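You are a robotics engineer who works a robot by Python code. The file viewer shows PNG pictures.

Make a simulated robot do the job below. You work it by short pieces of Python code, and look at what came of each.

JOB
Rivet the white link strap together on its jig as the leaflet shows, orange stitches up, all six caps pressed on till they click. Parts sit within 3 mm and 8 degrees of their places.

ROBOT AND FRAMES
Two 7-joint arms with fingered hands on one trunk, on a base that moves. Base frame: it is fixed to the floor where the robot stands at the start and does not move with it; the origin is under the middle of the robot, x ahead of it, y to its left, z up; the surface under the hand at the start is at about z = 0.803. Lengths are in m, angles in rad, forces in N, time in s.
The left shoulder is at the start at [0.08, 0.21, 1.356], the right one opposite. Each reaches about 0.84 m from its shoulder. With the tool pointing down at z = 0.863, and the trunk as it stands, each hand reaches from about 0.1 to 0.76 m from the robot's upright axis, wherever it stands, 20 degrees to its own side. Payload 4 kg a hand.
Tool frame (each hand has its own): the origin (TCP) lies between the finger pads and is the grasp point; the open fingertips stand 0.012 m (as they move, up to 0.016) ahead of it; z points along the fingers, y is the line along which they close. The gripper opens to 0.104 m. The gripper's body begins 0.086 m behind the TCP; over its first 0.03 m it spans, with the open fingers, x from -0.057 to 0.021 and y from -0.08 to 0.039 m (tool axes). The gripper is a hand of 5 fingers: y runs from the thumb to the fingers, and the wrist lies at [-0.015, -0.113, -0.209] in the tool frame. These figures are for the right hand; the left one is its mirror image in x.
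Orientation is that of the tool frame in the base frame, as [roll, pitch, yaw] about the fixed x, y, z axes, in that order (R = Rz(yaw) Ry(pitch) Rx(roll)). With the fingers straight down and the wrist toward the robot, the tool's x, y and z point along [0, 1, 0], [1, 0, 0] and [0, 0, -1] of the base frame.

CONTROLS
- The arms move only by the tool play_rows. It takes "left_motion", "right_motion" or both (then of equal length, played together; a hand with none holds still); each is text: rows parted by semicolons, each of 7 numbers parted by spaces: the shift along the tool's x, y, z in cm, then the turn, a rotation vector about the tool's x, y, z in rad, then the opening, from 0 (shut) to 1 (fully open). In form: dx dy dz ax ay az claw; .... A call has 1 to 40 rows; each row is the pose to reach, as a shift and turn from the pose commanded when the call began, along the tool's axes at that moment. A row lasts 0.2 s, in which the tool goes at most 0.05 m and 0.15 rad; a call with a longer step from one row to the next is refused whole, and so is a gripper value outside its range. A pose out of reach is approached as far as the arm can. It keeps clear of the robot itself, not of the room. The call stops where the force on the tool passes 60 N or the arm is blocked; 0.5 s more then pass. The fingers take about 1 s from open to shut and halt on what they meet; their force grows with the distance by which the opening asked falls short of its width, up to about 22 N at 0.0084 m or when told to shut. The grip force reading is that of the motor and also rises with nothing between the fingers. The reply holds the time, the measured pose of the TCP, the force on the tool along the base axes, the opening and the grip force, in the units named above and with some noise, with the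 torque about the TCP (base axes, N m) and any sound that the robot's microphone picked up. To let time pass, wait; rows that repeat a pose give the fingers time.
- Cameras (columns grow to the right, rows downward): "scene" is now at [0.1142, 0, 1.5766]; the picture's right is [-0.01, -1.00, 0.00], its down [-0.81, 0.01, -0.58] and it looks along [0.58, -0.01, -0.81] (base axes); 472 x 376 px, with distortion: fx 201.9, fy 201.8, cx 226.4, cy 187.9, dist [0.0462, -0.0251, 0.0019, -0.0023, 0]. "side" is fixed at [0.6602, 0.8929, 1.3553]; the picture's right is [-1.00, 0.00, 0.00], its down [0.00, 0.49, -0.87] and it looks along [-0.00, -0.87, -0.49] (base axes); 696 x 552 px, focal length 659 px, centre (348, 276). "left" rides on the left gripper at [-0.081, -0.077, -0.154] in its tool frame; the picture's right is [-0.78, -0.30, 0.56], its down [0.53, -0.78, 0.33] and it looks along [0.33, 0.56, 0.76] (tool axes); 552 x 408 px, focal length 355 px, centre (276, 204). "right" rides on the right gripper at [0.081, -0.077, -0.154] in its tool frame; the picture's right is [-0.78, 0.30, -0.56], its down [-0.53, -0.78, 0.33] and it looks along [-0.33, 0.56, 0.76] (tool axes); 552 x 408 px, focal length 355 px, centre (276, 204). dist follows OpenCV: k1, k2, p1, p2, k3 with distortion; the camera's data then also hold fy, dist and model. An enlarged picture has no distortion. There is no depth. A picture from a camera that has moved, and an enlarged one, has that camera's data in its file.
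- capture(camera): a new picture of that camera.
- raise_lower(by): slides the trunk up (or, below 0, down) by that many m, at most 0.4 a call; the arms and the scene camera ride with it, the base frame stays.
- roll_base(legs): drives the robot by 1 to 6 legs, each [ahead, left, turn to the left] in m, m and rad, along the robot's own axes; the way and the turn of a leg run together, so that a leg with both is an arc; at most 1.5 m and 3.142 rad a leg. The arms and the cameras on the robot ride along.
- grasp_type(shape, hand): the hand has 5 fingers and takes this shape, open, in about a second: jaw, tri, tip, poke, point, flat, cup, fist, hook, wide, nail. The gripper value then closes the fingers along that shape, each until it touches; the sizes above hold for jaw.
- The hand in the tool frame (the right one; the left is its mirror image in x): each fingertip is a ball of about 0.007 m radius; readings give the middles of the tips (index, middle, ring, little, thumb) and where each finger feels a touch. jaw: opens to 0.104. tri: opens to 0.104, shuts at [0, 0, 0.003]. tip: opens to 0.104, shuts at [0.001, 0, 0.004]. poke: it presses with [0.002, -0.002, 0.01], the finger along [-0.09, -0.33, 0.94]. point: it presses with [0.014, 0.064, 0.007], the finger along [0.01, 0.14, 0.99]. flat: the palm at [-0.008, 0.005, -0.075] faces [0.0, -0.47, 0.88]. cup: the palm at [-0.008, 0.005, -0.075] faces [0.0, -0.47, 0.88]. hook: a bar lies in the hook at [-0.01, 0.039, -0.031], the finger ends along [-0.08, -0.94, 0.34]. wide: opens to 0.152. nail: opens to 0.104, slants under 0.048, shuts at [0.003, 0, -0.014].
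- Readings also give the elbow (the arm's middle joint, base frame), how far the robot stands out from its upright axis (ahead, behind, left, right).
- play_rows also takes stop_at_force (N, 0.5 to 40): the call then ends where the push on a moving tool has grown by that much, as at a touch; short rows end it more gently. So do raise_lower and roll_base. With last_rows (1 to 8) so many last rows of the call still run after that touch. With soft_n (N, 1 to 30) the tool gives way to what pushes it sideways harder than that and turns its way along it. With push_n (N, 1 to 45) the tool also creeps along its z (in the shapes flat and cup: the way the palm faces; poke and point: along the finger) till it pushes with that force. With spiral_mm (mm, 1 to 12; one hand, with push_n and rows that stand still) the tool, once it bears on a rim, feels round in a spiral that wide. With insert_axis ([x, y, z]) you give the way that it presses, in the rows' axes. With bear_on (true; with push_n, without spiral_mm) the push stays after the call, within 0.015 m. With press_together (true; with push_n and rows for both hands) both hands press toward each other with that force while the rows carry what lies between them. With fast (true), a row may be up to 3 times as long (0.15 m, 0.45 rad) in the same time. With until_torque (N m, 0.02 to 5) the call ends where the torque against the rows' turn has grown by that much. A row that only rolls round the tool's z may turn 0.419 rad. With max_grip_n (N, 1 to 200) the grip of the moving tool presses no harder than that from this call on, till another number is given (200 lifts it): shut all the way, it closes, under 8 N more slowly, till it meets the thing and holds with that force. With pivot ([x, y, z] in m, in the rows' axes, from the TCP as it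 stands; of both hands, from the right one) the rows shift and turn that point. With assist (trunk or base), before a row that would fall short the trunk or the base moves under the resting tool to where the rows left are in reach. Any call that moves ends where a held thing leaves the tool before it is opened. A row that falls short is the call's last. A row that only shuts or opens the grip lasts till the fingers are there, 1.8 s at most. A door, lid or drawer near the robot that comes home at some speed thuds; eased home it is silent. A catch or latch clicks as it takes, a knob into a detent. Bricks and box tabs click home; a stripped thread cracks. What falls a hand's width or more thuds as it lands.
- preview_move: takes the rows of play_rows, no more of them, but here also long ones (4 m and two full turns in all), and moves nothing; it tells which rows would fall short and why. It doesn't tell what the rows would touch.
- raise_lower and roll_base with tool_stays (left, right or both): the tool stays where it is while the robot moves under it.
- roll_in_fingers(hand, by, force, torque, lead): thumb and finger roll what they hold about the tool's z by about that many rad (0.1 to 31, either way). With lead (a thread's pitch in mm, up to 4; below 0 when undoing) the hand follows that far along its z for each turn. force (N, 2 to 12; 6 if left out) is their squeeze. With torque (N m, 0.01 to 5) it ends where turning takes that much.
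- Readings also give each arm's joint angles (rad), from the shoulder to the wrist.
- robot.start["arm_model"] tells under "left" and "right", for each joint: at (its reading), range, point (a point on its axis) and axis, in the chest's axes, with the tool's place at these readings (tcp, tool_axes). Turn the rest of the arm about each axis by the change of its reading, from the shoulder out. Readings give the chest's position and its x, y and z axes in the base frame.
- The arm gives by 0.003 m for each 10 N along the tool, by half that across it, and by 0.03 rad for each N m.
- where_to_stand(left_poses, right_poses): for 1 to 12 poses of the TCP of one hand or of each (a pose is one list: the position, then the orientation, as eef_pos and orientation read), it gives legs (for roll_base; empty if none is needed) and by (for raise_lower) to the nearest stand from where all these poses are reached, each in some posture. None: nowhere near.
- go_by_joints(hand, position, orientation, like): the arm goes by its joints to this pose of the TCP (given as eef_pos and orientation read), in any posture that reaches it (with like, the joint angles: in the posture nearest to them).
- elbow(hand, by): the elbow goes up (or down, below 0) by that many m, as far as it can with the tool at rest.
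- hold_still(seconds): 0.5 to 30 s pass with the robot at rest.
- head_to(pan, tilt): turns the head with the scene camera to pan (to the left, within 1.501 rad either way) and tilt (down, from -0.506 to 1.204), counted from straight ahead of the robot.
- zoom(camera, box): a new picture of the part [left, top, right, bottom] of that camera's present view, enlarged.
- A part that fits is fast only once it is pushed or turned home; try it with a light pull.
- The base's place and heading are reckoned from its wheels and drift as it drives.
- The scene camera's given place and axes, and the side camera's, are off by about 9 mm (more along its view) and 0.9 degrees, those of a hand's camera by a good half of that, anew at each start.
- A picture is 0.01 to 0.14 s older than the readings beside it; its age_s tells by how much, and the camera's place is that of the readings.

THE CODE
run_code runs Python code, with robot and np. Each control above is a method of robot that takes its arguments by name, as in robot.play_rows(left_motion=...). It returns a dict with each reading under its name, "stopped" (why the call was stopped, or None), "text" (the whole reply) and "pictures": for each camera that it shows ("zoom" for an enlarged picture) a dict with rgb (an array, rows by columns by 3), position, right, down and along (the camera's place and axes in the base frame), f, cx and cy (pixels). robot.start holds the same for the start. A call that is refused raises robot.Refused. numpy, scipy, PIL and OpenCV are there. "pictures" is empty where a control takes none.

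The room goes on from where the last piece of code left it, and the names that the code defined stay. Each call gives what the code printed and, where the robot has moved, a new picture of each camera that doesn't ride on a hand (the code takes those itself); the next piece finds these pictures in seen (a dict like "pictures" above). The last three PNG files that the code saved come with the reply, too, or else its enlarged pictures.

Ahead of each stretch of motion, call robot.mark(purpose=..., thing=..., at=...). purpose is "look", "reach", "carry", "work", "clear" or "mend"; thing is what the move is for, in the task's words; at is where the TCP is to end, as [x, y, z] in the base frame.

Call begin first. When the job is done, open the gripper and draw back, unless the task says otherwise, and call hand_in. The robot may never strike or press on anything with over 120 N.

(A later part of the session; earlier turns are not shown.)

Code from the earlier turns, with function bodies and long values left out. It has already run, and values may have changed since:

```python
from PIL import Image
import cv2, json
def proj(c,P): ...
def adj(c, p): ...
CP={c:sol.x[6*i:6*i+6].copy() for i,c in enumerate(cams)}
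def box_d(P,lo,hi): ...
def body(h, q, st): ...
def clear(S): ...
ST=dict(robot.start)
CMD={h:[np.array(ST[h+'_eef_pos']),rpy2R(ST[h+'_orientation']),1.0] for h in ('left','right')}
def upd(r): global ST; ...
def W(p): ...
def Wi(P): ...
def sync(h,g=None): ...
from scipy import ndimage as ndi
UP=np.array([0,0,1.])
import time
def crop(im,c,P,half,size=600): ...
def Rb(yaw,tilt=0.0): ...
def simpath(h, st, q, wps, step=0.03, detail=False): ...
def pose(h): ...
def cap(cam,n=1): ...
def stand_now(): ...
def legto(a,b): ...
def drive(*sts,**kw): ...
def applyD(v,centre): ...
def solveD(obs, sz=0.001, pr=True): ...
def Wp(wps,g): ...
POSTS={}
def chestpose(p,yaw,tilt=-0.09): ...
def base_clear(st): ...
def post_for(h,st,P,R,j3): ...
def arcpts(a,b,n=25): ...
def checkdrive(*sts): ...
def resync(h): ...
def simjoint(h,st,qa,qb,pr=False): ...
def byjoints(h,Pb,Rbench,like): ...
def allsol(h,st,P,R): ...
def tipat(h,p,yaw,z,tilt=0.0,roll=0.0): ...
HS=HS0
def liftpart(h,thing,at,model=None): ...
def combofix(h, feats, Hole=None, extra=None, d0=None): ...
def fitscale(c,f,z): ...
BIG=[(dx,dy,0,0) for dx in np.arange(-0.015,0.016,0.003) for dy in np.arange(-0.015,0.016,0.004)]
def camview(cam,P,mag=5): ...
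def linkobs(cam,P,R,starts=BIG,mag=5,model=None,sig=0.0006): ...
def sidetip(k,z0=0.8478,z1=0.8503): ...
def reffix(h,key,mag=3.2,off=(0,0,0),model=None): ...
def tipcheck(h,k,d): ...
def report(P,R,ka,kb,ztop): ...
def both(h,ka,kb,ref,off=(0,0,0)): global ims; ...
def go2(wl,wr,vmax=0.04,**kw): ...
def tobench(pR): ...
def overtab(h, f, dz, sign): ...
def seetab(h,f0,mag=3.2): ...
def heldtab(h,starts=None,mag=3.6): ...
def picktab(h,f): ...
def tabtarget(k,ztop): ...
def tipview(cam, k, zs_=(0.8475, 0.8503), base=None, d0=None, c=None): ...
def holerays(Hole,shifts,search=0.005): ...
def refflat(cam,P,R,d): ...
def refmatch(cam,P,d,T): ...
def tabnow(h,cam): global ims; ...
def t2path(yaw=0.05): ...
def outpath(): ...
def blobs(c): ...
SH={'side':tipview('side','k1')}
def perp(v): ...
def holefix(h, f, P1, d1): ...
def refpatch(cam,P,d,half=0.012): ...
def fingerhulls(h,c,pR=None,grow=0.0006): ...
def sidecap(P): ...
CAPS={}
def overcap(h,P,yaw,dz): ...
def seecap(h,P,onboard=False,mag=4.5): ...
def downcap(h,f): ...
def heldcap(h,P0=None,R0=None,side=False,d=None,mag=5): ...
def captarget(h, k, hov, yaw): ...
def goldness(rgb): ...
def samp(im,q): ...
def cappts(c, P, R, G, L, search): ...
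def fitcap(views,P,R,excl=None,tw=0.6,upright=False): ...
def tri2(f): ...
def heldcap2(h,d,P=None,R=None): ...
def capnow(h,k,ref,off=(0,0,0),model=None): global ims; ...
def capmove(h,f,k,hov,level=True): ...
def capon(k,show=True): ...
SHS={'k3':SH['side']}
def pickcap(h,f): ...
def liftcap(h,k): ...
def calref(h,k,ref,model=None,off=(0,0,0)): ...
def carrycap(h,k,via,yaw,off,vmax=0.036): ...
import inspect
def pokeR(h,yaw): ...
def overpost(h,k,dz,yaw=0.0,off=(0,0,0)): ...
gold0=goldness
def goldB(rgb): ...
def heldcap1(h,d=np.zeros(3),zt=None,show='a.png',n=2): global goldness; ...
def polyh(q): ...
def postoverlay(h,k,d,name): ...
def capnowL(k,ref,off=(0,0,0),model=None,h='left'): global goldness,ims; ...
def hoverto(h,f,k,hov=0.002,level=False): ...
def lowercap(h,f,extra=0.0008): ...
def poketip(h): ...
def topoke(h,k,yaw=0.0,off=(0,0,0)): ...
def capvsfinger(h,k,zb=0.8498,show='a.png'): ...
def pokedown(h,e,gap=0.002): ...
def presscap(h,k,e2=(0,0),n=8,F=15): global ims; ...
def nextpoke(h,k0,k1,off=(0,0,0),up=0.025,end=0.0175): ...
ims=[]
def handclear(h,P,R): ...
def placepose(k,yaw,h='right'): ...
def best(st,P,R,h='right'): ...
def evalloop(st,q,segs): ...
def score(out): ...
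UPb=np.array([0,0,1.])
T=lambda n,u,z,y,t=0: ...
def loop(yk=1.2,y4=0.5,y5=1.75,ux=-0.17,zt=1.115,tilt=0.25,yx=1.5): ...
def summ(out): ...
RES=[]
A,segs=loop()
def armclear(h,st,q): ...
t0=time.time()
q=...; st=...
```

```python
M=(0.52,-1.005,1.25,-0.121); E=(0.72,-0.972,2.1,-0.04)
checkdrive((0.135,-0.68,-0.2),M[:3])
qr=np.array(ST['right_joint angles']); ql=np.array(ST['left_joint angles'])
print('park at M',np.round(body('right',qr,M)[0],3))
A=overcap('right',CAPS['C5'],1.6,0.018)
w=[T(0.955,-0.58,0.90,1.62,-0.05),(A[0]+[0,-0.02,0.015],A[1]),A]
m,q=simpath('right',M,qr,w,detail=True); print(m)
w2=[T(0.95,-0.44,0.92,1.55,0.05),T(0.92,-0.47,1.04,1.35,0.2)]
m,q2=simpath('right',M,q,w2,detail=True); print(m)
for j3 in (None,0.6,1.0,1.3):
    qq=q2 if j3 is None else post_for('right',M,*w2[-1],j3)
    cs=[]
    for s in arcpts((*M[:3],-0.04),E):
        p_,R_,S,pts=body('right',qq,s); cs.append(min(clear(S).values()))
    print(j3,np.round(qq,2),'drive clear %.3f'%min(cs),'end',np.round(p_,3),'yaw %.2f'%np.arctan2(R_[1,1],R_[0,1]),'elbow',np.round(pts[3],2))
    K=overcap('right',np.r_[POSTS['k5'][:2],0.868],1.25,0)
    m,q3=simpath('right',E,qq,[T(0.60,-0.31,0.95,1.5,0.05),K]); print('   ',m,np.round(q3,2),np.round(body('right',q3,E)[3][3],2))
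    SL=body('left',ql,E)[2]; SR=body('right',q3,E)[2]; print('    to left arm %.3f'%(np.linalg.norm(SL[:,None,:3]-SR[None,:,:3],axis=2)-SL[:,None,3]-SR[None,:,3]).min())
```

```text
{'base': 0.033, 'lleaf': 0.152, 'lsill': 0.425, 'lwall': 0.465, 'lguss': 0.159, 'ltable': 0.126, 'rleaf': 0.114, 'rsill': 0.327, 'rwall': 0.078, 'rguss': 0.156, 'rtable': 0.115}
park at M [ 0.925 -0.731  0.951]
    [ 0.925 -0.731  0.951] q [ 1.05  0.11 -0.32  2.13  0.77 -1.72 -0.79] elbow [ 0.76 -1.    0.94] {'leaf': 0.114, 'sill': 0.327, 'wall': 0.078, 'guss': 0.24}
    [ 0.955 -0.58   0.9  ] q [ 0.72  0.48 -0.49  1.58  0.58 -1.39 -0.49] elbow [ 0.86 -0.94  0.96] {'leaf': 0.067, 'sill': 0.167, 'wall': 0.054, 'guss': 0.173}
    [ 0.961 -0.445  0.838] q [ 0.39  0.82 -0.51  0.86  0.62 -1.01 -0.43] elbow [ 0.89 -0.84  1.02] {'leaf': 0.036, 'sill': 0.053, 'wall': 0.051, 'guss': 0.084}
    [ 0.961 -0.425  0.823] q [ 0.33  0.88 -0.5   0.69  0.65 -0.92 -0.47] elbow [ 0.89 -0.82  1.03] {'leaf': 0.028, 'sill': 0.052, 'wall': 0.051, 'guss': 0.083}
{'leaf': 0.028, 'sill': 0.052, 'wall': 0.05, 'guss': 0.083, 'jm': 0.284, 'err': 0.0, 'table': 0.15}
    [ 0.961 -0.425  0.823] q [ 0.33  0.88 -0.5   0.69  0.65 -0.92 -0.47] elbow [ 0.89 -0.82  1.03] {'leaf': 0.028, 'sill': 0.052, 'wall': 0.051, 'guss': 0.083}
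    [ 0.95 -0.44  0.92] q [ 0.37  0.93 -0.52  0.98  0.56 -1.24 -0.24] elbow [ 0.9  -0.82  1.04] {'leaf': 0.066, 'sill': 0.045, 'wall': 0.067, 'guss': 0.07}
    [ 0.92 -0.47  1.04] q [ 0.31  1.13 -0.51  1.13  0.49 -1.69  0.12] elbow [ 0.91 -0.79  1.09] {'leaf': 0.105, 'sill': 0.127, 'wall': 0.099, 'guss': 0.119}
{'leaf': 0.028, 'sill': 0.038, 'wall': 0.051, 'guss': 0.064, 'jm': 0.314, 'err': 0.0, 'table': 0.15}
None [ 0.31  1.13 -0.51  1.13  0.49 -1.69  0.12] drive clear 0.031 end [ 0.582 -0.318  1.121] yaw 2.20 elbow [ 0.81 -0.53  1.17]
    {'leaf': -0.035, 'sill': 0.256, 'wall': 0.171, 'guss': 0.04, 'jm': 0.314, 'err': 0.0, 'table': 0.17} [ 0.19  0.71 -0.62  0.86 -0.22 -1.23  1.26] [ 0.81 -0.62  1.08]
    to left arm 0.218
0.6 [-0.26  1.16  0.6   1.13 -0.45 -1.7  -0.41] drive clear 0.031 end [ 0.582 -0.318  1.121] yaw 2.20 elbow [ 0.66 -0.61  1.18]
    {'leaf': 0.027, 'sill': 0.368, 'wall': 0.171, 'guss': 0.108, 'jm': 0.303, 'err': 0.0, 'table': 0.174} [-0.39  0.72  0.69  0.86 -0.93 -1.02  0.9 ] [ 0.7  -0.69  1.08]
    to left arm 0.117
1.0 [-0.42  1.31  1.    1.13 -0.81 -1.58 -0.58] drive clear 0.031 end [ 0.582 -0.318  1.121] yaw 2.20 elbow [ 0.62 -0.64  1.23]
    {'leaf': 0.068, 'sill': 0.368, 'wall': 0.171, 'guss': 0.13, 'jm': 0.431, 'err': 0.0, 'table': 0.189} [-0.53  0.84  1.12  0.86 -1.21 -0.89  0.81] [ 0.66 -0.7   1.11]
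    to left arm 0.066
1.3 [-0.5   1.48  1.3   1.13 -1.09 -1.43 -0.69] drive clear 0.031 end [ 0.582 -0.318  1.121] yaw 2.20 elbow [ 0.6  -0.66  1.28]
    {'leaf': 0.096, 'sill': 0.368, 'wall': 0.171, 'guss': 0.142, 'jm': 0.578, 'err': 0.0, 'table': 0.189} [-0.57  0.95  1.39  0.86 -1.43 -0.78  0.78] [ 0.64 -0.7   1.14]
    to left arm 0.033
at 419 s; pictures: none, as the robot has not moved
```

```python
for via in ((0.135,-0.68,-0.2),(0.12,-0.70,-0.2),(0.12,-0.72,-0.1)):
    checkdrive(via,M[:3]); print(np.round(np.array(arcpts(stand_now(),via,5))[:,:2].ravel(),2),np.round(np.array(arcpts((*via,0),M,6))[:,:2].ravel(),2))
EN=T(0.955,-0.56,0.90,1.6,0.0); qe=post_for('right',M,*EN,1.1); print(np.round(qe,2),simjoint('right',M,qr,qe,pr=True))
m,q=simpath('right',M,qe,[(A[0]+[0,-0.02,0.015],A[1]),A]+w2,detail=True); print(m)
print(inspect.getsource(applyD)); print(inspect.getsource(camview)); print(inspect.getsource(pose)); print(BIG)
```

```text
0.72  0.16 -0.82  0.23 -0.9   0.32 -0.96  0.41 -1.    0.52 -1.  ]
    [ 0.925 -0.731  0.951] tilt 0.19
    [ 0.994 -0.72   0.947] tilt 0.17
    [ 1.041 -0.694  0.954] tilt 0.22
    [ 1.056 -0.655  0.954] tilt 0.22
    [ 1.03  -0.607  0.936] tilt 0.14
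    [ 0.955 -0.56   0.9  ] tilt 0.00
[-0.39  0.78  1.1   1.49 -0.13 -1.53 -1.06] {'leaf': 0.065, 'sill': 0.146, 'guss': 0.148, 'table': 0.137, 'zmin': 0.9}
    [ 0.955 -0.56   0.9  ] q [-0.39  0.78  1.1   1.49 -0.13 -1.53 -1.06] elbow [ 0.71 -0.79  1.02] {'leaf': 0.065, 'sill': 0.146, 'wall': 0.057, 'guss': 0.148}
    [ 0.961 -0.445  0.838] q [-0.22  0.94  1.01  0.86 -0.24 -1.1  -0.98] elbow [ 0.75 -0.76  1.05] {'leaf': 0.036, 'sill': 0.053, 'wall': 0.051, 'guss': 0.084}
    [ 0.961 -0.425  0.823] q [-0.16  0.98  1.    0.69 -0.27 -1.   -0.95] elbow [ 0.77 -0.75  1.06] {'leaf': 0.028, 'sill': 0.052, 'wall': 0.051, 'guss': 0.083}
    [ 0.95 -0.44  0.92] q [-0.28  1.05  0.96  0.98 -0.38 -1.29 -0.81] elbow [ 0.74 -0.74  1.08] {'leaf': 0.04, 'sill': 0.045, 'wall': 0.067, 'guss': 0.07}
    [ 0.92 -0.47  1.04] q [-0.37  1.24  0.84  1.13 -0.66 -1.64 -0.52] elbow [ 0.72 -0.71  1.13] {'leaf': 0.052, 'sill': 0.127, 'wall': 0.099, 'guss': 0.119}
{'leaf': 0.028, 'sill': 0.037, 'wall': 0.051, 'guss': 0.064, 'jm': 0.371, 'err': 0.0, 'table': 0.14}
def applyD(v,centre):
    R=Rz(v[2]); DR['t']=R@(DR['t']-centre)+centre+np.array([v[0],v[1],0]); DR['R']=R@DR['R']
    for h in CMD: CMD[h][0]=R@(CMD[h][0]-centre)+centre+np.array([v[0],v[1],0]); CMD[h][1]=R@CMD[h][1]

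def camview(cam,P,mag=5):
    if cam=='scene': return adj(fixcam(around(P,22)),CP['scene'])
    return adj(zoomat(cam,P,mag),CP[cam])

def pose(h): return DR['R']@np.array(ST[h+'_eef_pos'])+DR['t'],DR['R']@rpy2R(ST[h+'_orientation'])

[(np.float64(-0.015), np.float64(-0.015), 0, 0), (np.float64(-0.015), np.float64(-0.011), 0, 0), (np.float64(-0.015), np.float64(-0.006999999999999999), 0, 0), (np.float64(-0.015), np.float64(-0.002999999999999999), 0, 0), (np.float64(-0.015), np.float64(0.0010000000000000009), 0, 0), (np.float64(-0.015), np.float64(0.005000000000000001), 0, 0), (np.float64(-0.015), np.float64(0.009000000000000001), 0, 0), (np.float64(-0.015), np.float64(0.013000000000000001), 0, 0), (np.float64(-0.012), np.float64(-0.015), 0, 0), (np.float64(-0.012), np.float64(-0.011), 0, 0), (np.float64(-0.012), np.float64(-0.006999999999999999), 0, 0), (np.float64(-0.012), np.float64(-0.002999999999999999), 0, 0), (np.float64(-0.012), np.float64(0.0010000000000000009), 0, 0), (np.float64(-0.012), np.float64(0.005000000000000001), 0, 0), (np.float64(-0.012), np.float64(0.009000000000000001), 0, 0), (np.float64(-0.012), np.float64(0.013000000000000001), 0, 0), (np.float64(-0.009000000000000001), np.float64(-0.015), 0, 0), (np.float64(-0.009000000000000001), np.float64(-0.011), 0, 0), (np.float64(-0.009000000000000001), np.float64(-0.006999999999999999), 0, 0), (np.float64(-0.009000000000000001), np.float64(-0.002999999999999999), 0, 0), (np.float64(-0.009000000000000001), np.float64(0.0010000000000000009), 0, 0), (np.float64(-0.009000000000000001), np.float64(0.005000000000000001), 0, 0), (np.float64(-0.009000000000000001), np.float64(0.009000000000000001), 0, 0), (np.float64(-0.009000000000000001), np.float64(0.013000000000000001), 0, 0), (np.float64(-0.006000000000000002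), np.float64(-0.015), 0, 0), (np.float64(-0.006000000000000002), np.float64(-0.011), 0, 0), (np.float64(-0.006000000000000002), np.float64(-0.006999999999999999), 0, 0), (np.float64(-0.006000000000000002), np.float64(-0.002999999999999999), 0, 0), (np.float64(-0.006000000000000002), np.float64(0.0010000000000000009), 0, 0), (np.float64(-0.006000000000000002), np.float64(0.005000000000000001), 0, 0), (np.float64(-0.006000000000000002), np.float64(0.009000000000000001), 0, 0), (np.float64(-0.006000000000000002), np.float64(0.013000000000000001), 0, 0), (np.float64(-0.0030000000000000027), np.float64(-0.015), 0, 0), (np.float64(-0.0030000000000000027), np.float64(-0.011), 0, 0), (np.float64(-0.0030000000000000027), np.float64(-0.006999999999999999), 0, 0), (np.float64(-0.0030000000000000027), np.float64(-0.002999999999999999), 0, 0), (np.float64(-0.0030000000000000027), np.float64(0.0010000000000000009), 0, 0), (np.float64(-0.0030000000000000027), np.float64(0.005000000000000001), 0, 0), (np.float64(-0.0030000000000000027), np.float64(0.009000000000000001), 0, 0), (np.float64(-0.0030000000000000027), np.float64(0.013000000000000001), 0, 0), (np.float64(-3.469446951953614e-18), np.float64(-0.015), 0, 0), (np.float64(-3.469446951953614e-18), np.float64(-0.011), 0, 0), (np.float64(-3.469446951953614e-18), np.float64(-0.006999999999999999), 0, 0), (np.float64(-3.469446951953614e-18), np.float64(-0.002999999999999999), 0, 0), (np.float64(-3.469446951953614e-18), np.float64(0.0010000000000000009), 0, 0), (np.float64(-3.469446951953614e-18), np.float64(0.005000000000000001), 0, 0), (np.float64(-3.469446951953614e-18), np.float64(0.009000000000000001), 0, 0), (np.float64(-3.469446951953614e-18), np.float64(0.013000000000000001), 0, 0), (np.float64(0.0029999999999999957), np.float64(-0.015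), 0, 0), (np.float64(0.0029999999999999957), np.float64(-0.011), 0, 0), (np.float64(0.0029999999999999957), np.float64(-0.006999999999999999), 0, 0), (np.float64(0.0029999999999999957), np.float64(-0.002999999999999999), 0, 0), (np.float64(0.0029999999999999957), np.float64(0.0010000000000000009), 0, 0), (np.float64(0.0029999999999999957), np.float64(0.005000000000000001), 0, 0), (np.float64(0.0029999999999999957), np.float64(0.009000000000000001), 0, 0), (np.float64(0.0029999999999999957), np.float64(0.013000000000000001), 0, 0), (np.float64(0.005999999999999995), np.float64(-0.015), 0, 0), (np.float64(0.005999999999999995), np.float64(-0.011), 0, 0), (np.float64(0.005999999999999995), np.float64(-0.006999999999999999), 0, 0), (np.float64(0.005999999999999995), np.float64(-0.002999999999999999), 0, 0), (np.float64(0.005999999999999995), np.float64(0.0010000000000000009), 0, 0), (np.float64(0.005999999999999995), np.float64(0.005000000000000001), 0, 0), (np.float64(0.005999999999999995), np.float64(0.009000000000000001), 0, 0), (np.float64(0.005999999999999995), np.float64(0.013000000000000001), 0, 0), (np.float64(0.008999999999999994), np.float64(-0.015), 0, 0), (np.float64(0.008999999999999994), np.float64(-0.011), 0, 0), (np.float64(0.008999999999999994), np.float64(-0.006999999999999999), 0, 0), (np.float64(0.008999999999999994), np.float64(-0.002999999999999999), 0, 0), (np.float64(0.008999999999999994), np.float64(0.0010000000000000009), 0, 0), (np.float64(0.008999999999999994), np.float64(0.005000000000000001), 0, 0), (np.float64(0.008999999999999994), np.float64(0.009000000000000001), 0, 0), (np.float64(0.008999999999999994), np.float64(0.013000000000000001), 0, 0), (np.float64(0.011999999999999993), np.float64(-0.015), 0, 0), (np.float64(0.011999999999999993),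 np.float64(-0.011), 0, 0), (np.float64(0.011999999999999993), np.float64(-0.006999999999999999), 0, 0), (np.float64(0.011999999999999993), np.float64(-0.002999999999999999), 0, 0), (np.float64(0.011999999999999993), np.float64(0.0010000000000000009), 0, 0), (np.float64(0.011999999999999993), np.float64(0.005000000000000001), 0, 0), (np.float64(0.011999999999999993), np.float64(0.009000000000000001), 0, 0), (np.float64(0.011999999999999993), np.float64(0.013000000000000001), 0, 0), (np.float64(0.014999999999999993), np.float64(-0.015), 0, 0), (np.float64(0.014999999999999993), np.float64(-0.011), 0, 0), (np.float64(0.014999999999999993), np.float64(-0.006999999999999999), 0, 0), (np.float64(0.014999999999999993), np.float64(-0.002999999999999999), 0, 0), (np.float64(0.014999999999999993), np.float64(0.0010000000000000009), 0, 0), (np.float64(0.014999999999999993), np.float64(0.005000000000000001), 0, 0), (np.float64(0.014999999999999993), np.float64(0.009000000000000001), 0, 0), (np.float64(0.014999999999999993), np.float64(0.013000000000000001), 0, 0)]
at 419 s; pictures: none, as the robot has not moved
```

```python
def simjoint(h,st,qa,qb,pr=False):
    m=dict(leaf=1,sill=1,wall=1,guss=1,table=1,zmin=9); P=[]
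    for t in np.linspace(0,1,21):
        pw,Rw,S,pts=body(h,qa+(qb-qa)*t,st); c=clear(S); P.append(pw)
        for k in ('leaf','sill','guss','wall'): m[k]=min(m[k],c[k])
        m['table']=min(m['table'],float((box_d(S[len(HS):,:3],[0.455,-0.679,0],[1.07,2,0.84])-S[len(HS):,3]).min())); m['zmin']=min(m['zmin'],pw[2])
        if pr and round(t*20)%4==0: print('   ',np.round(pw,3),'tilt %.2f'%np.arccos(-Rw[2,2]),'elbow',np.round(pts[3],2))
    P=np.array(P); m['dev']=np.linalg.norm((P-P[0])@perp(P[-1]-P[0]),axis=1).max()
    return {k:round(float(v),3) for k,v in m.items()}
for EN in (T(0.92,-0.70,0.92,1.6,-0.05),T(0.91,-0.67,0.90,1.6,0),T(0.93,-0.66,0.87,1.6,0),T(0.93,-0.62,0.87,1.6,0),T(0.94,-0.70,0.87,1.6,0)):
    for j3 in (0.9,1.2):
        qe=post_for('right',M,*EN,j3); m,q=simpath('right',M,qe,[T(0.955,-0.55,0.86,1.6,0),(A[0]+[0,-0.02,0.012],A[1]),A]+w2)
        print(EN[0],np.round(qe,2),simjoint('right',M,qr,qe),'| then leaf',m['leaf'],np.round(q,2))
for via in ((0.135,-0.68,-0.2),(0.12,-0.71,-0.15)): checkdrive(via,M[:3])
```

```text
[ 0.92 -0.7   0.92] [-0.29  0.21  0.9   2.04  0.4  -1.74 -0.83] {'leaf': 0.077, 'sill': 0.292, 'wall': 0.077, 'guss': 0.212, 'table': 0.213, 'zmin': 0.92, 'dev': 0.017} | then leaf 0.028 [-0.24  1.14  0.55  1.13 -0.41 -1.71 -0.39]
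[ 0.92 -0.7   0.92] [-0.52  0.32  1.2   2.04  0.31 -1.78 -0.94] {'leaf': 0.077, 'sill': 0.291, 'wall': 0.072, 'guss': 0.212, 'table': 0.189, 'zmin': 0.92, 'dev': 0.036} | then leaf 0.028 [-0.32  1.2   0.73  1.13 -0.56 -1.67 -0.47]
[ 0.91 -0.67  0.9 ] [-0.4   0.26  0.9   1.94  0.28 -1.67 -0.79] {'leaf': 0.042, 'sill': 0.264, 'wall': 0.075, 'guss': 0.184, 'table': 0.203, 'zmin': 0.9, 'dev': 0.025} | then leaf 0.028 [-0.26  1.15  0.59  1.13 -0.44 -1.71 -0.4 ]
[ 0.91 -0.67  0.9 ] [-0.62  0.39  1.21  1.94  0.17 -1.7  -0.93] {'leaf': 0.042, 'sill': 0.262, 'wall': 0.068, 'guss': 0.184, 'table': 0.179, 'zmin': 0.9, 'dev': 0.05} | then leaf 0.028 [-0.34  1.21  0.77  1.13 -0.6  -1.66 -0.49]
[ 0.93 -0.66  0.87] [-0.34  0.27  0.89  1.82  0.29 -1.57 -0.86] {'leaf': 0.038, 'sill': 0.25, 'wall': 0.064, 'guss': 0.197, 'table': 0.199, 'zmin': 0.87, 'dev': 0.03} | then leaf 0.028 [-0.25  1.15  0.58  1.13 -0.43 -1.71 -0.4 ]
[ 0.93 -0.66  0.87] [-0.55  0.38  1.2   1.82  0.19 -1.61 -0.99] {'leaf': 0.038, 'sill': 0.249, 'wall': 0.053, 'guss': 0.197, 'table': 0.177, 'zmin': 0.87, 'dev': 0.056} | then leaf 0.028 [-0.33  1.21  0.77  1.13 -0.59 -1.66 -0.48]
[ 0.93 -0.62  0.87] [-0.36  0.39  0.88  1.7   0.19 -1.54 -0.87] {'leaf': 0.032, 'sill': 0.212, 'wall': 0.054, 'guss': 0.173, 'table': 0.173, 'zmin': 0.87, 'dev': 0.048} | then leaf 0.028 [-0.26  1.16  0.6   1.13 -0.45 -1.7  -0.41]
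[ 0.93 -0.62  0.87] [-0.55  0.53  1.2   1.7   0.05 -1.56 -1.03] {'leaf': 0.032, 'sill': 0.212, 'wall': 0.028, 'guss': 0.173, 'table': 0.153, 'zmin': 0.87, 'dev': 0.083} | then leaf 0.028 [-0.35  1.23  0.81  1.13 -0.63 -1.65 -0.5 ]
[ 0.94 -0.7   0.87] [-0.27  0.18  0.9   1.89  0.39 -1.62 -0.9 ] {'leaf': 0.07, 'sill': 0.287, 'wall': 0.066, 'guss': 0.231, 'table': 0.221, 'zmin': 0.87, 'dev': 0.018} | then leaf 0.028 [-0.24  1.15  0.56  1.13 -0.41 -1.71 -0.39]
[ 0.94 -0.7   0.87] [-0.5   0.26  1.2   1.89  0.31 -1.65 -1.  ] {'leaf': 0.07, 'sill': 0.285, 'wall': 0.06, 'guss': 0.231, 'table': 0.2, 'zmin': 0.87, 'dev': 0.036} | then leaf 0.028 [-0.32  1.2   0.73  1.13 -0.56 -1.67 -0.47]
{'base': 0.033, 'lleaf': 0.152, 'lsill': 0.425, 'lwall': 0.465, 'lguss': 0.159, 'ltable': 0.126, 'rleaf': 0.114, 'rsill': 0.327, 'rwall': 0.078, 'rguss': 0.156, 'rtable': 0.115}
{'base': 0.039, 'lleaf': 0.163, 'lsill': 0.436, 'lwall': 0.478, 'lguss': 0.172, 'ltable': 0.126, 'rleaf': 0.114, 'rsill': 0.327, 'rwall': 0.078, 'rguss': 0.156, 'rtable': 0.115}
at 419 s; pictures: none, as the robot has not moved
```

```python
robot.mark(purpose='reach',thing='cap',at=list(CAPS['C5']))
r=drive((0.125,-0.70,-0.17),M[:3]); print(r['text'][-300:])
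Image.fromarray(cv2.resize(cap('scene')['rgb'],None,fx=2,fy=2,interpolation=cv2.INTER_CUBIC)).save('a.png'); Image.fromarray(cap('right')['rgb']).save('b.png'); Image.fromarray(cap('left')['rgb']).save('c.png')
```

```text
legs [[-0.0039, -0.5256, -0.2351], [0.1982, -0.5062, 1.42]] stopped None stand [ 0.524 -1.027  1.224 -0.122] t 425.3
avel left (down, up): [-0.61, 0.23]
robot x, y, heading: [0.7649, -0.8709, 1.431]
stands out: [0.436, 0.27, 0.277, 0.426]
chest position: [0.7654, -0.8715, 1.2346]
chest axes: [[0.1395, 0.9902, -0.001], [-0.9902, 0.1395, 0.0001], [0.0002, 0.0009, 1.0]]
head pan, tilt: [-0.01, 0.944]
cut short: leg 2
at 425 s; pictures: scene, side, a.png, b.png, c.png
```

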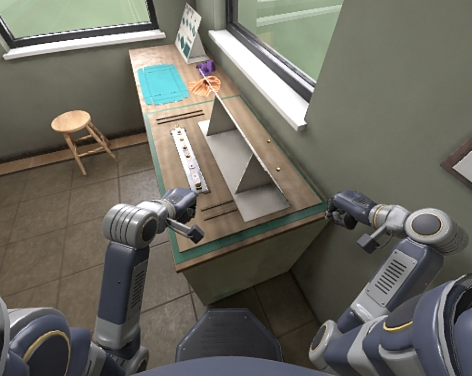

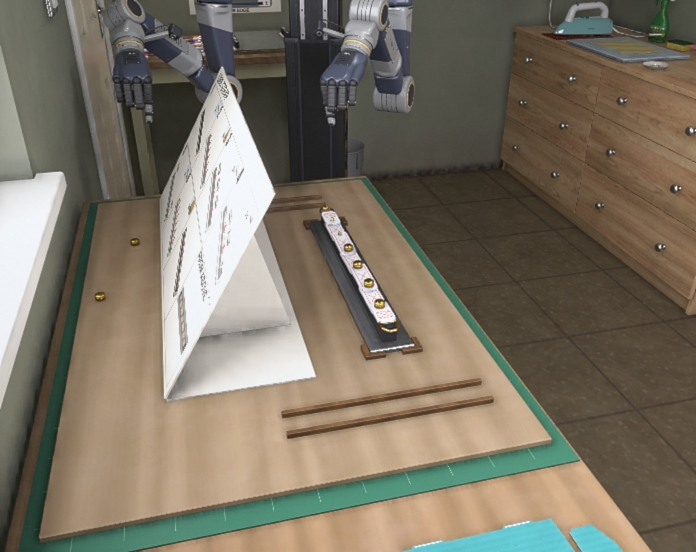

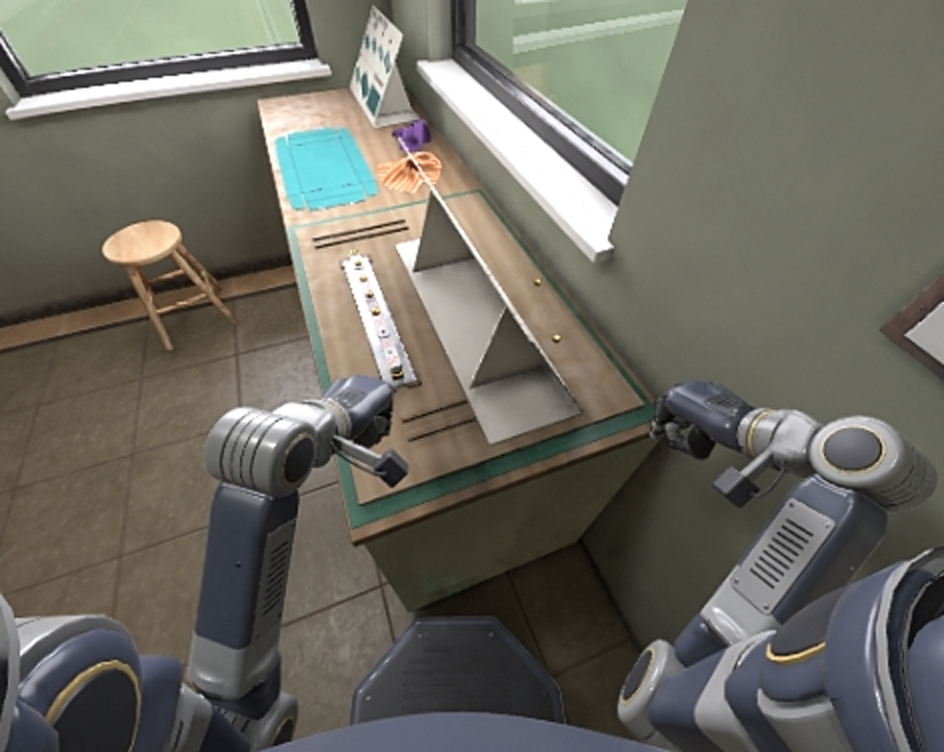

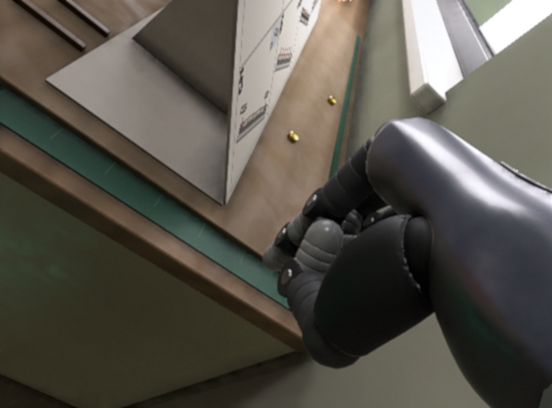

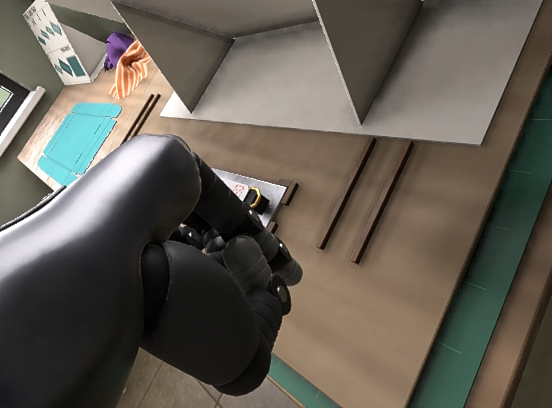

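```python
c=adj(cap('right'),CP['right'])
obs=[('right',c,np.array([293.,136.]),CAPS['C5']+0.005*UP,0.002),('right',c,np.array([332.,100.]),CAPS['C4']+0.005*UP,0.002)]
print([np.round(proj(c,o[3]),1) for o in obs]); solveD(obs)
def blobobs(cam,P,mag=6,sig=0.001,win=0.03):
    c=camview(cam,P,mag); G=gold0(c['rgb'])[0]; u0=proj(c,P); sc=c['f']/np.linalg.norm(P-c['position'])
    mk=cv2.morphologyEx((G>0.6).astype(np.uint8),cv2.MORPH_CLOSE,np.ones((7,7),np.uint8)); mk=ndi.binary_fill_holes(mk); lab,n=ndi.label(mk); bestb=None
    for i in range(1,n+1):
        yy,xx=np.nonzero(lab==i); a=len(xx)/sc**2*1e6
        if 90<a<420:
            q=np.array([xx.mean()+0.5,yy.mean()+0.5]); d=np.linalg.norm(q-u0)/sc
            if d<win and (bestb is None or d<bestb[0]): bestb=(d,q,a)
    im=c['rgb'].copy(); cv2.drawMarker(im,tuple(int(x) for x in u0),(0,0,255),cv2.MARKER_CROSS,12,1)
    if bestb: cv2.drawMarker(im,tuple(int(x) for x in bestb[1]),(255,0,0),cv2.MARKER_TILTED_CROSS,12,1)
    ims.append(crop(im,c,P,0.05,300)); print(cam,np.round(Wi(P),3),None if bestb is None else 'off %.1f mm area %d'%(bestb[0]*1000,bestb[2]))
    return [] if bestb is None else [(cam,c,bestb[1],P,sig)]
CK={k_:np.r_[POSTS[k_][:2],0.8535] for k_ in POSTS}
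ims=[]; obs=[]
for P_ in (CAPS['C5'],CAPS['C4']): obs+=blobobs('right',P_+0.005*UP,sig=0.0007)+blobobs('scene',P_+0.005*UP,sig=0.0015)
for k_ in ('k1','k2','k3','k4'): obs+=blobobs('scene',CK[k_],sig=0.0015)
Image.fromarray(np.vstack([np.hstack(ims[:4]),np.hstack(ims[4:])])).save('a.png')
```

```text
[array([286.4, 121.3]), array([326. ,  88.3])]
drift step [-18.5  14.4] 0.0071 own [ 0.  -0.  -0.   0.1  0.1  0. ] res [-0.1  0.   0.1 -0.1] stand [ 0.5108 -1.0108  1.2313 -0.1217]
right [ 0.958 -0.426  0.817] off 2.5 mm area 195
scene [ 0.958 -0.426  0.817] off 2.9 mm area 229
right [ 1.007 -0.244  0.817] off 2.7 mm area 190
scene [ 1.007 -0.244  0.817] off 3.7 mm area 223
scene [ 0.607 -0.061  0.854] off 6.4 mm area 165
scene [ 0.607 -0.121  0.854] off 5.8 mm area 171
scene [ 0.607 -0.181  0.854] off 6.7 mm area 181
scene [ 0.607 -0.241  0.854] off 6.0 mm area 182
at 425 s; pictures: a.png
```

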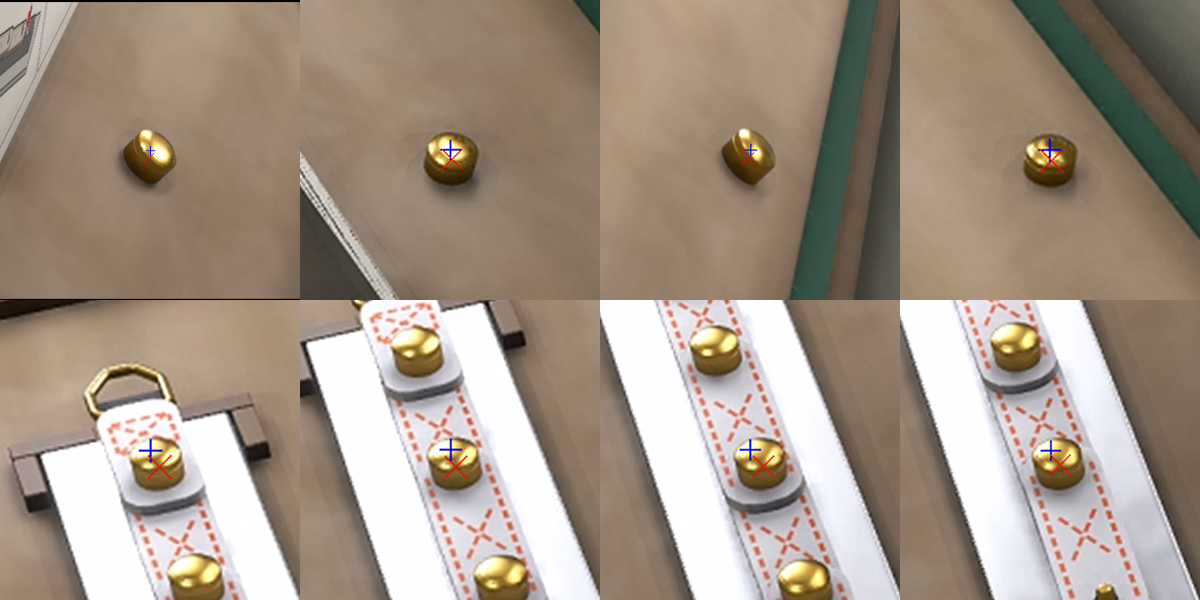

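```python
solveD(obs); sync('left'); sync('right')
M=tuple(stand_now()); qr=np.array(ST['right_joint angles']); print(np.round(Wi(pose('right')[0]),3),qr)
for EN in (T(0.925,-0.70,0.89,1.6,0),T(0.915,-0.69,0.90,1.6,0)):
    for j3 in (1.2,1.45):
        qe=post_for('right',M,*EN,j3); m,q=simpath('right',M,qe,[T(0.955,-0.56,0.86,1.6,0),(A[0]+[0,-0.02,0.012],A[1]),A,(A[0]-0.018*UPb,A[1])]); m2,q2=simpath('right',M,q,w2)
        print(EN[0],np.round(qe,2),simjoint('right',M,qr,qe),'\n    ',m,np.round(q,2),'\n    ',m2,np.round(q2,2))
```

```text
drift step [-2.9  1.3] -0.0026 own [ 0.4 -0.2 -0.1  0.9  1.   0.  -0.1 -0.5 -0.9  2.4 -0.5  0.6] res [ 0.2  0.2  1.4  0.4  0.1 -0.3  1.1  0.2 -0.6 -0.3 -0.  -0.3 -1.4 -0.3
 -0.6 -0.3] stand [ 0.5079 -1.0079  1.2287 -0.1217]
[ 0.92  -0.738  0.948] [ 1.047  0.11  -0.319  2.129  0.773 -1.723 -0.791]
[ 0.925 -0.7    0.89 ] [-0.51  0.36  1.2   1.92  0.23 -1.73 -1.02] {'leaf': 0.067, 'sill': 0.288, 'wall': 0.067, 'guss': 0.218, 'table': 0.186, 'zmin': 0.89, 'dev': 0.047} 
     {'leaf': 0.019, 'sill': 0.05, 'wall': 0.051, 'guss': 0.082, 'jm': 0.281, 'err': 0.0, 'table': 0.132} [-0.07  0.99  0.88  0.53 -0.21 -0.91 -0.93] 
     {'leaf': 0.019, 'sill': 0.038, 'wall': 0.051, 'guss': 0.063, 'jm': 0.367, 'err': 0.0, 'table': 0.132} [-0.31  1.23  0.74  1.06 -0.57 -1.64 -0.47]
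[ 0.925 -0.7    0.89 ] [-0.63  0.56  1.45  1.92  0.05 -1.76 -1.23] {'leaf': 0.067, 'sill': 0.286, 'wall': 0.033, 'guss': 0.218, 'table': 0.156, 'zmin': 0.89, 'dev': 0.09} 
     {'leaf': 0.019, 'sill': 0.05, 'wall': 0.051, 'guss': 0.082, 'jm': 0.251, 'err': 0.0, 'table': 0.132} [-0.1   1.03  1.07  0.53 -0.34 -0.9  -0.99] 
     {'leaf': 0.019, 'sill': 0.038, 'wall': 0.051, 'guss': 0.063, 'jm': 0.42, 'err': 0.0, 'table': 0.132} [-0.37  1.3   0.91  1.06 -0.72 -1.59 -0.54]
[ 0.915 -0.69   0.9  ] [-0.55  0.39  1.19  1.93  0.19 -1.74 -0.99] {'leaf': 0.058, 'sill': 0.281, 'wall': 0.069, 'guss': 0.203, 'table': 0.18, 'zmin': 0.9, 'dev': 0.05} 
     {'leaf': 0.019, 'sill': 0.05, 'wall': 0.051, 'guss': 0.082, 'jm': 0.268, 'err': 0.0, 'table': 0.132} [-0.08  0.99  0.89  0.53 -0.22 -0.91 -0.93] 
     {'leaf': 0.019, 'sill': 0.038, 'wall': 0.051, 'guss': 0.063, 'jm': 0.369, 'err': 0.0, 'table': 0.132} [-0.31  1.23  0.75  1.06 -0.58 -1.64 -0.48]
[ 0.915 -0.69   0.9  ] [-0.67  0.63  1.46  1.93 -0.02 -1.76 -1.23] {'leaf': 0.058, 'sill': 0.278, 'wall': 0.03, 'guss': 0.203, 'table': 0.151, 'zmin': 0.9, 'dev': 0.099} 
     {'leaf': 0.019, 'sill': 0.05, 'wall': 0.051, 'guss': 0.082, 'jm': 0.248, 'err': 0.0, 'table': 0.132} [-0.11  1.04  1.1   0.53 -0.37 -0.9  -1.  ] 
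     {'leaf': 0.019, 'sill': 0.038, 'wall': 0.051, 'guss': 0.063, 'jm': 0.426, 'err': 0.0, 'table': 0.132} [-0.38  1.31  0.94  1.06 -0.75 -1.58 -0.56]
at 425 s; pictures: none, as the robot has not moved
```

```python
h='right'
A=overcap('right',CAPS['C5'],1.68,0.018)
robot.mark(purpose='reach',thing='cap',at=list(W(A[0]-0.018*UPb)))
upd(robot.grasp_type(shape='nail',hand='right')); CMD[h][2]=1.0
EN=T(0.92,-0.695,0.895,1.62,0); qe=post_for('right',M,*EN,1.2)
byjoints(h,*EN,qe)
wr=[T(0.955,-0.56,0.865,1.65,0),(A[0]+[0,-0.025,0.012],A[1]),A]
print(simpath(h,stand_now(),np.array(ST[h+'_joint angles']),wr))
pl=chestpose((0.36,0.23,0.96),-0.2,-0.15); print(Wi(pl[0]),simpath('left',stand_now(),np.array(ST['left_joint angles']),[tobench(pl)]))
```

```text
right t 429.6 bench [ 0.9206 -0.6956  0.8943] rot [ 0.    -0.     1.619] err [ 0.7 -0.5 -0.7] gap 0.0967 gf 0.2 F [0.0, -0.1, 0.2] stop None
   q [-0.501, 0.36, 1.169, 1.93, 0.239, -1.749, -1.009] tips [0.0002, 0.057, 0.0035] [0.0004, -0.0589, 0.003] chest z 1.2346
({'leaf': 0.034, 'sill': 0.052, 'wall': 0.042, 'guss': 0.09, 'jm': 0.258, 'err': 0.0, 'table': 0.141}, array([-0.06373004,  1.01076461,  0.85479486,  0.55163069, -0.16679632,
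       -0.99909389, -1.00085827]))
[ 0.41281331 -0.5902047   0.96      ] ({'leaf': 0.185, 'sill': 0.5, 'wall': 0.498, 'guss': 0.205, 'jm': 0.152, 'err': 0.0, 'table': 0.18}, array([ 0.36483662, -0.14263684,  0.05832507,  2.41340038,  0.43559425,
       -1.57793922, -0.45652976]))
at 430 s; pictures: scene, side
```

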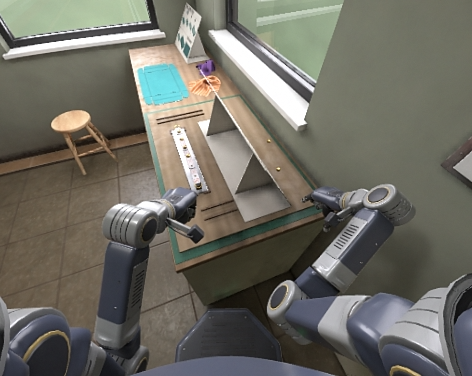

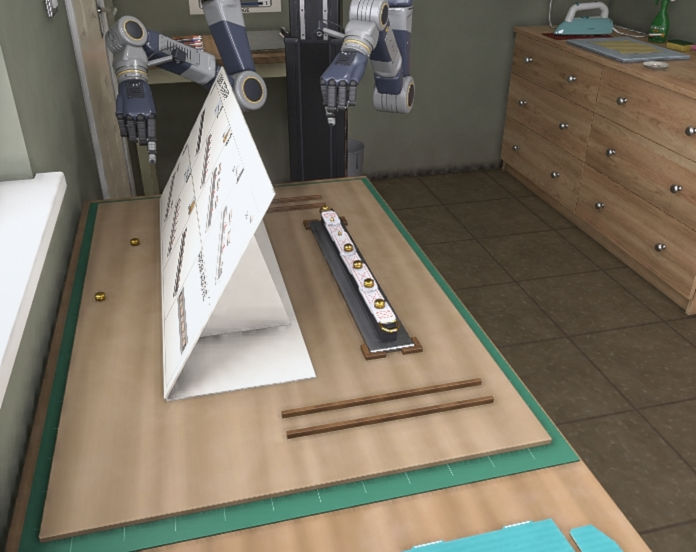

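```python
pl=chestpose((0.385,0.215,0.96),-0.2,-0.15)
go2([(pl[0],pl[1],1.0)],Wp(wr,0.26),vmax=0.035); time.sleep(0.3); resync(h)
fl=seecap(h,CAPS['C5']); Image.fromarray(fl['im']).save('a.png')
print(clear(body(h,np.array(ST[h+'_joint angles']),stand_now())[2]))
```

```text
left t 434.4 bench [ 0.436  -0.5731  0.961 ] rot [ 0.074 -0.134  1.025] err [ 1.  -1.3  1. ] gap 0.0 gf 0.1 F [-0.5, 0.1, 0.1] stop None
   q [0.297, -0.075, -0.017, 2.368, 0.335, -1.559, -0.353] tips [-0.0033, 0.0, 0.0035] [-0.0062, -0.0035, -0.0408] chest z 1.2355
    ["left joints allow a turn about the tool's z of: [0.873, -1.222]", "right joints allow a turn about the tool's z of: [1.571, -0.349]"]
right t 434.4 bench [ 0.962  -0.4246  0.823 ] rot [-1.000e-03  4.000e-03  1.679e+00] err [0.9 0.3 0.1] gap 0.0265 gf 0.1 F [-0.1, -0.1, -0.2] stop None
   q [-0.068, 1.0, 0.836, 0.576, -0.147, -1.012, -0.997] tips [0.0016, 0.021, -0.0134] [0.0012, -0.0224, -0.0158] chest z 1.2355
    ["left joints allow a turn about the tool's z of: [0.873, -1.222]", "right joints allow a turn about the tool's z of: [1.571, -0.349]"]
   cap [ 0.9586 -0.4233  0.8116] dz 0.2 in tool [ 1.01 -0.11 11.17] med 0.12
{'leaf': 0.03415759336517146, 'sill': 0.05057980161448765, 'wall': 0.042874761169820856, 'guss': 0.08830310466585298}
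at 434 s; pictures: scene, side, a.png
```

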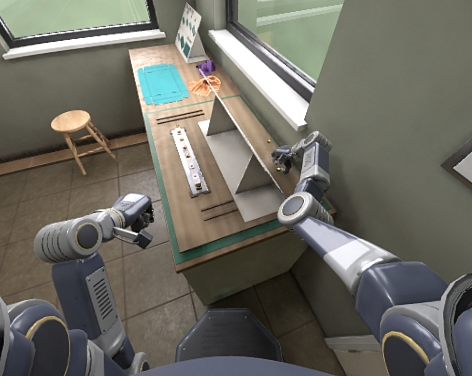

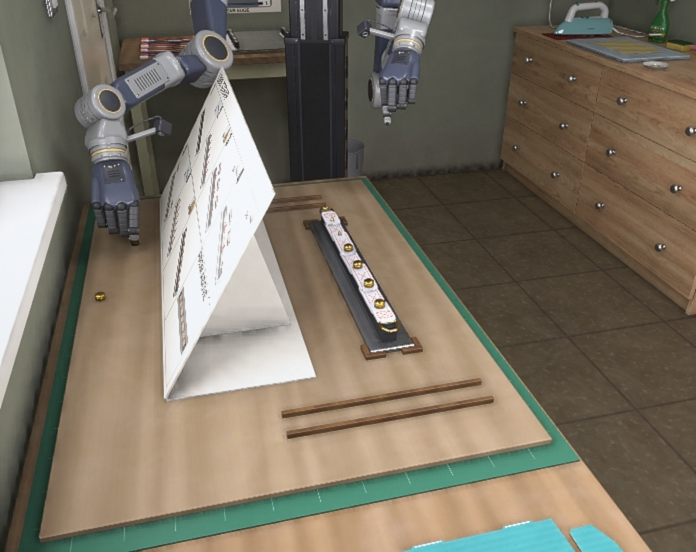

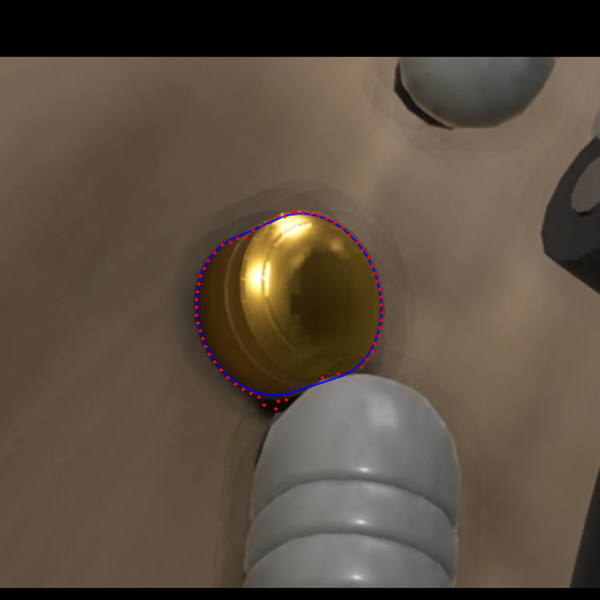

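```python
k='k5'; SH['side']=SHS[k]
fl=pickcap(h,fl)
f=liftcap(h,k); f=heldcap1(h,zt=-0.0068)
```

```text
right t 436.4 bench [ 0.9638 -0.4245  0.8077] rot [-1.000e-03  4.000e-03  1.679e+00] err [ 1.5 -1.2 -0.2] gap 0.0265 gf 0.0 F [0.2, 0.4, 0.0] stop None
   q [-0.044, 0.995, 0.836, 0.522, -0.14, -0.969, -1.016] tips [0.0016, 0.021, -0.0134] [0.0012, -0.0224, -0.0158] chest z 1.2355
    ["right joints allow a turn about the tool's z of: [1.571, -0.349]"]
   cap [ 0.9584 -0.4251  0.8116] dz -0.4 in tool [ 3.41  1.09 -3.49] med 0.11
right t 437.6 bench [ 0.9628 -0.4227  0.8042] rot [0.000e+00 1.000e-03 1.679e+00] err [0. 0. 0.] gap 0.027 gf 0.1 F [-1.0, -0.9, 2.1] stop None
   q [-0.033, 1.004, 0.833, 0.49, -0.14, -0.946, -1.014] tips [0.0018, 0.0204, -0.0133] [0.0012, -0.0224, -0.0158] chest z 1.2355
    ['right_touch: [[0.0059, 0.0158, -0.0071], -, -, -, -]', "right joints allow a turn about the tool's z of: [1.396, -0.175]"]
   cap [ 0.9572 -0.4253  0.8116] dz 0.4 in tool [ 3.29 -2.02 -6.71] med 0.07
right t 439.3 bench [ 0.9624 -0.4221  0.804 ] rot [1.000e-03 2.000e-03 1.677e+00] err [0. 0. 0.] gap 0.0127 gf 4.7 F [-0.8, 0.1, 4.7] stop None
   q [-0.03, 1.005, 0.833, 0.482, -0.141, -0.941, -1.014] tips [0.0046, 0.0123, -0.0149] [0.0027, -0.0137, -0.0158] chest z 1.2355
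    ['right_touch: [[0.0045, 0.0105, -0.0113], -, -, -, [0.0035, -0.0087, -0.0143]]', "right joints allow a turn about the tool's z of: [1.396, -0.175]"]
right t 440.6 bench [ 0.9623 -0.4244  0.8312] rot [-1.000e-03  3.000e-03  1.679e+00] err [ 0.4 -2.3 -0.8] gap 0.0124 gf 2.8 F [-0.5, -0.9, 0.7] stop None
   q [-0.072, 1.004, 0.824, 0.599, -0.141, -1.037, -0.988] tips [0.0029, 0.0128, -0.0134] [0.0038, -0.0157, -0.0163] chest z 1.2355
    ['right_touch: [[0.0036, 0.0068, -0.0137], -, -, -, [0.0039, -0.0078, -0.0149]]', "right joints allow a turn about the tool's z of: [1.571, -0.349]"]
   in tool [ 4.31 -1.31 -7.13] tilt [-0.012  0.098] [101] 0.04
   cap in tool [ 4.14 -1.14 -6.8 ] tilt [-0.011  0.105] med 0.052 [79]
at 441 s; pictures: scene, side, a.png
```

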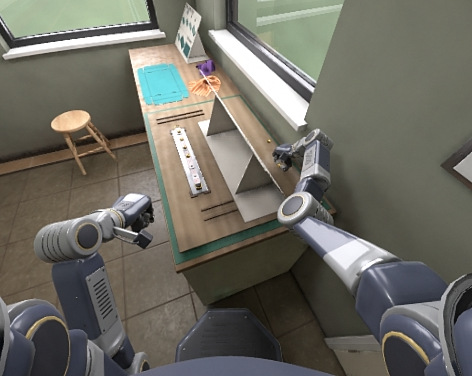

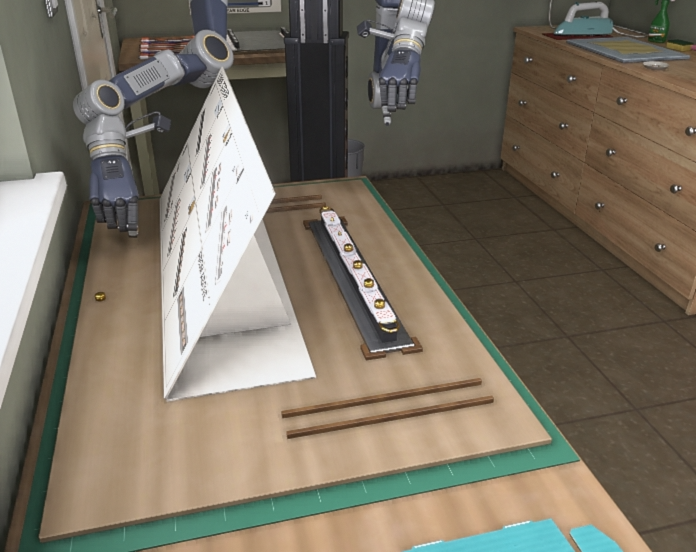

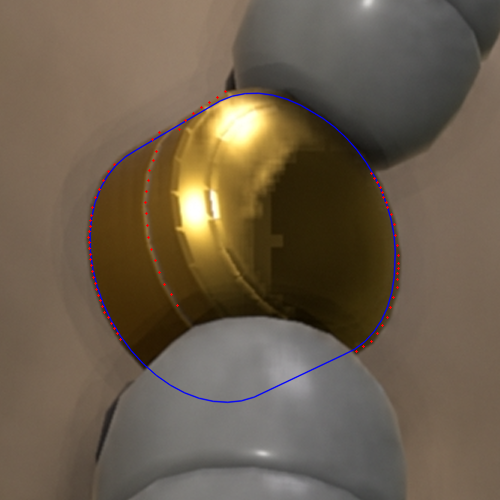

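```python
M=tuple(stand_now()); qr=np.array(ST['right_joint angles']); ql=np.array(ST['left_joint angles']); E=(0.72,-0.972,2.1,-0.04)
w2=[T(0.952,-0.44,0.91,1.6,0.02),T(0.925,-0.465,1.04,1.3,0.12)]
m,q2=simpath(h,M,qr,w2,detail=True); print(m)
cs=[];bs=[];ls=[]
for s in arcpts((*M[:3],-0.04),E):
    p_,R_,S,pts=body('right',q2,s); cs.append(list(clear(S).values())); bs.append(base_clear(s)); ls.append(min(clear(body('left',ql,s)[2]).values()))
print('drive',np.round(np.min(cs,0),3),'base %.3f left %.3f'%(min(bs),min(ls)),'end',np.round(p_,3),'yaw %.2f'%np.arctan2(R_[1,1],R_[0,1]),'elbow',np.round(pts[3],2),legto(M,E))
for yk in (1.0,1.25,1.5):
    K=overcap('right',np.r_[POSTS['k5'][:2],0.868],yk,0)
    m,q3=simpath('right',E,q2,[T(0.60,-0.305,0.95,yk+0.2,0.03),K,placepose('k5',yk)]); print(yk,m,np.round(q3,2),np.round(body('right',q3,E)[3][3],2))
    SL=body('left',ql,E)[2]; SR=body('right',q3,E)[2]; print('    to left arm %.3f'%(np.linalg.norm(SL[:,None,:3]-SR[None,:,:3],axis=2)-SL[:,None,3]-SR[None,:,3]).min())
```

```text
[ 0.961 -0.425  0.835] q [-0.07  1.    0.82  0.6  -0.14 -1.04 -0.99] elbow [ 0.79 -0.76  1.06] {'leaf': 0.039, 'sill': 0.044, 'wall': 0.042, 'guss': 0.087}
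    [ 0.952 -0.44   0.91 ] q [-0.19  1.01  0.81  0.91 -0.21 -1.27 -0.83] elbow [ 0.76 -0.75  1.06] {'leaf': 0.051, 'sill': 0.044, 'wall': 0.06, 'guss': 0.071}
    [ 0.925 -0.465  1.04 ] q [-0.32  1.17  0.71  1.15 -0.51 -1.6  -0.43] elbow [ 0.73 -0.73  1.11] {'leaf': 0.054, 'sill': 0.127, 'wall': 0.094, 'guss': 0.123}
{'leaf': 0.039, 'sill': 0.037, 'wall': 0.042, 'guss': 0.07, 'jm': 0.41, 'err': 0.0, 'table': 0.162}
drive [0.033 0.18  0.094 0.122] base 0.026 left 0.290 end [ 0.575 -0.305  1.121] yaw 2.17 elbow [ 0.65 -0.63  1.19] [0.0139, -0.2212, 0.8714]
1.0 {'leaf': 0.028, 'sill': 0.366, 'wall': 0.171, 'guss': 0.122, 'jm': 0.41, 'err': 0.0, 'table': 0.171} [-0.37  0.82  0.74  0.64 -1.16 -1.08  1.27] [ 0.69 -0.67  1.1 ]
    to left arm 0.194
1.25 {'leaf': 0.033, 'sill': 0.368, 'wall': 0.171, 'guss': 0.109, 'jm': 0.41, 'err': 0.0, 'table': 0.171} [-0.41  0.75  0.8   0.8  -1.02 -0.95  0.92] [ 0.7  -0.69  1.09]
    to left arm 0.196
1.5 {'leaf': 0.036, 'sill': 0.372, 'wall': 0.171, 'guss': 0.092, 'jm': 0.41, 'err': 0.0, 'table': 0.171} [-0.43  0.7   0.86  0.9  -0.83 -0.84  0.53] [ 0.7  -0.7   1.08]
    to left arm 0.200
at 441 s; pictures: none, as the robot has not moved
```

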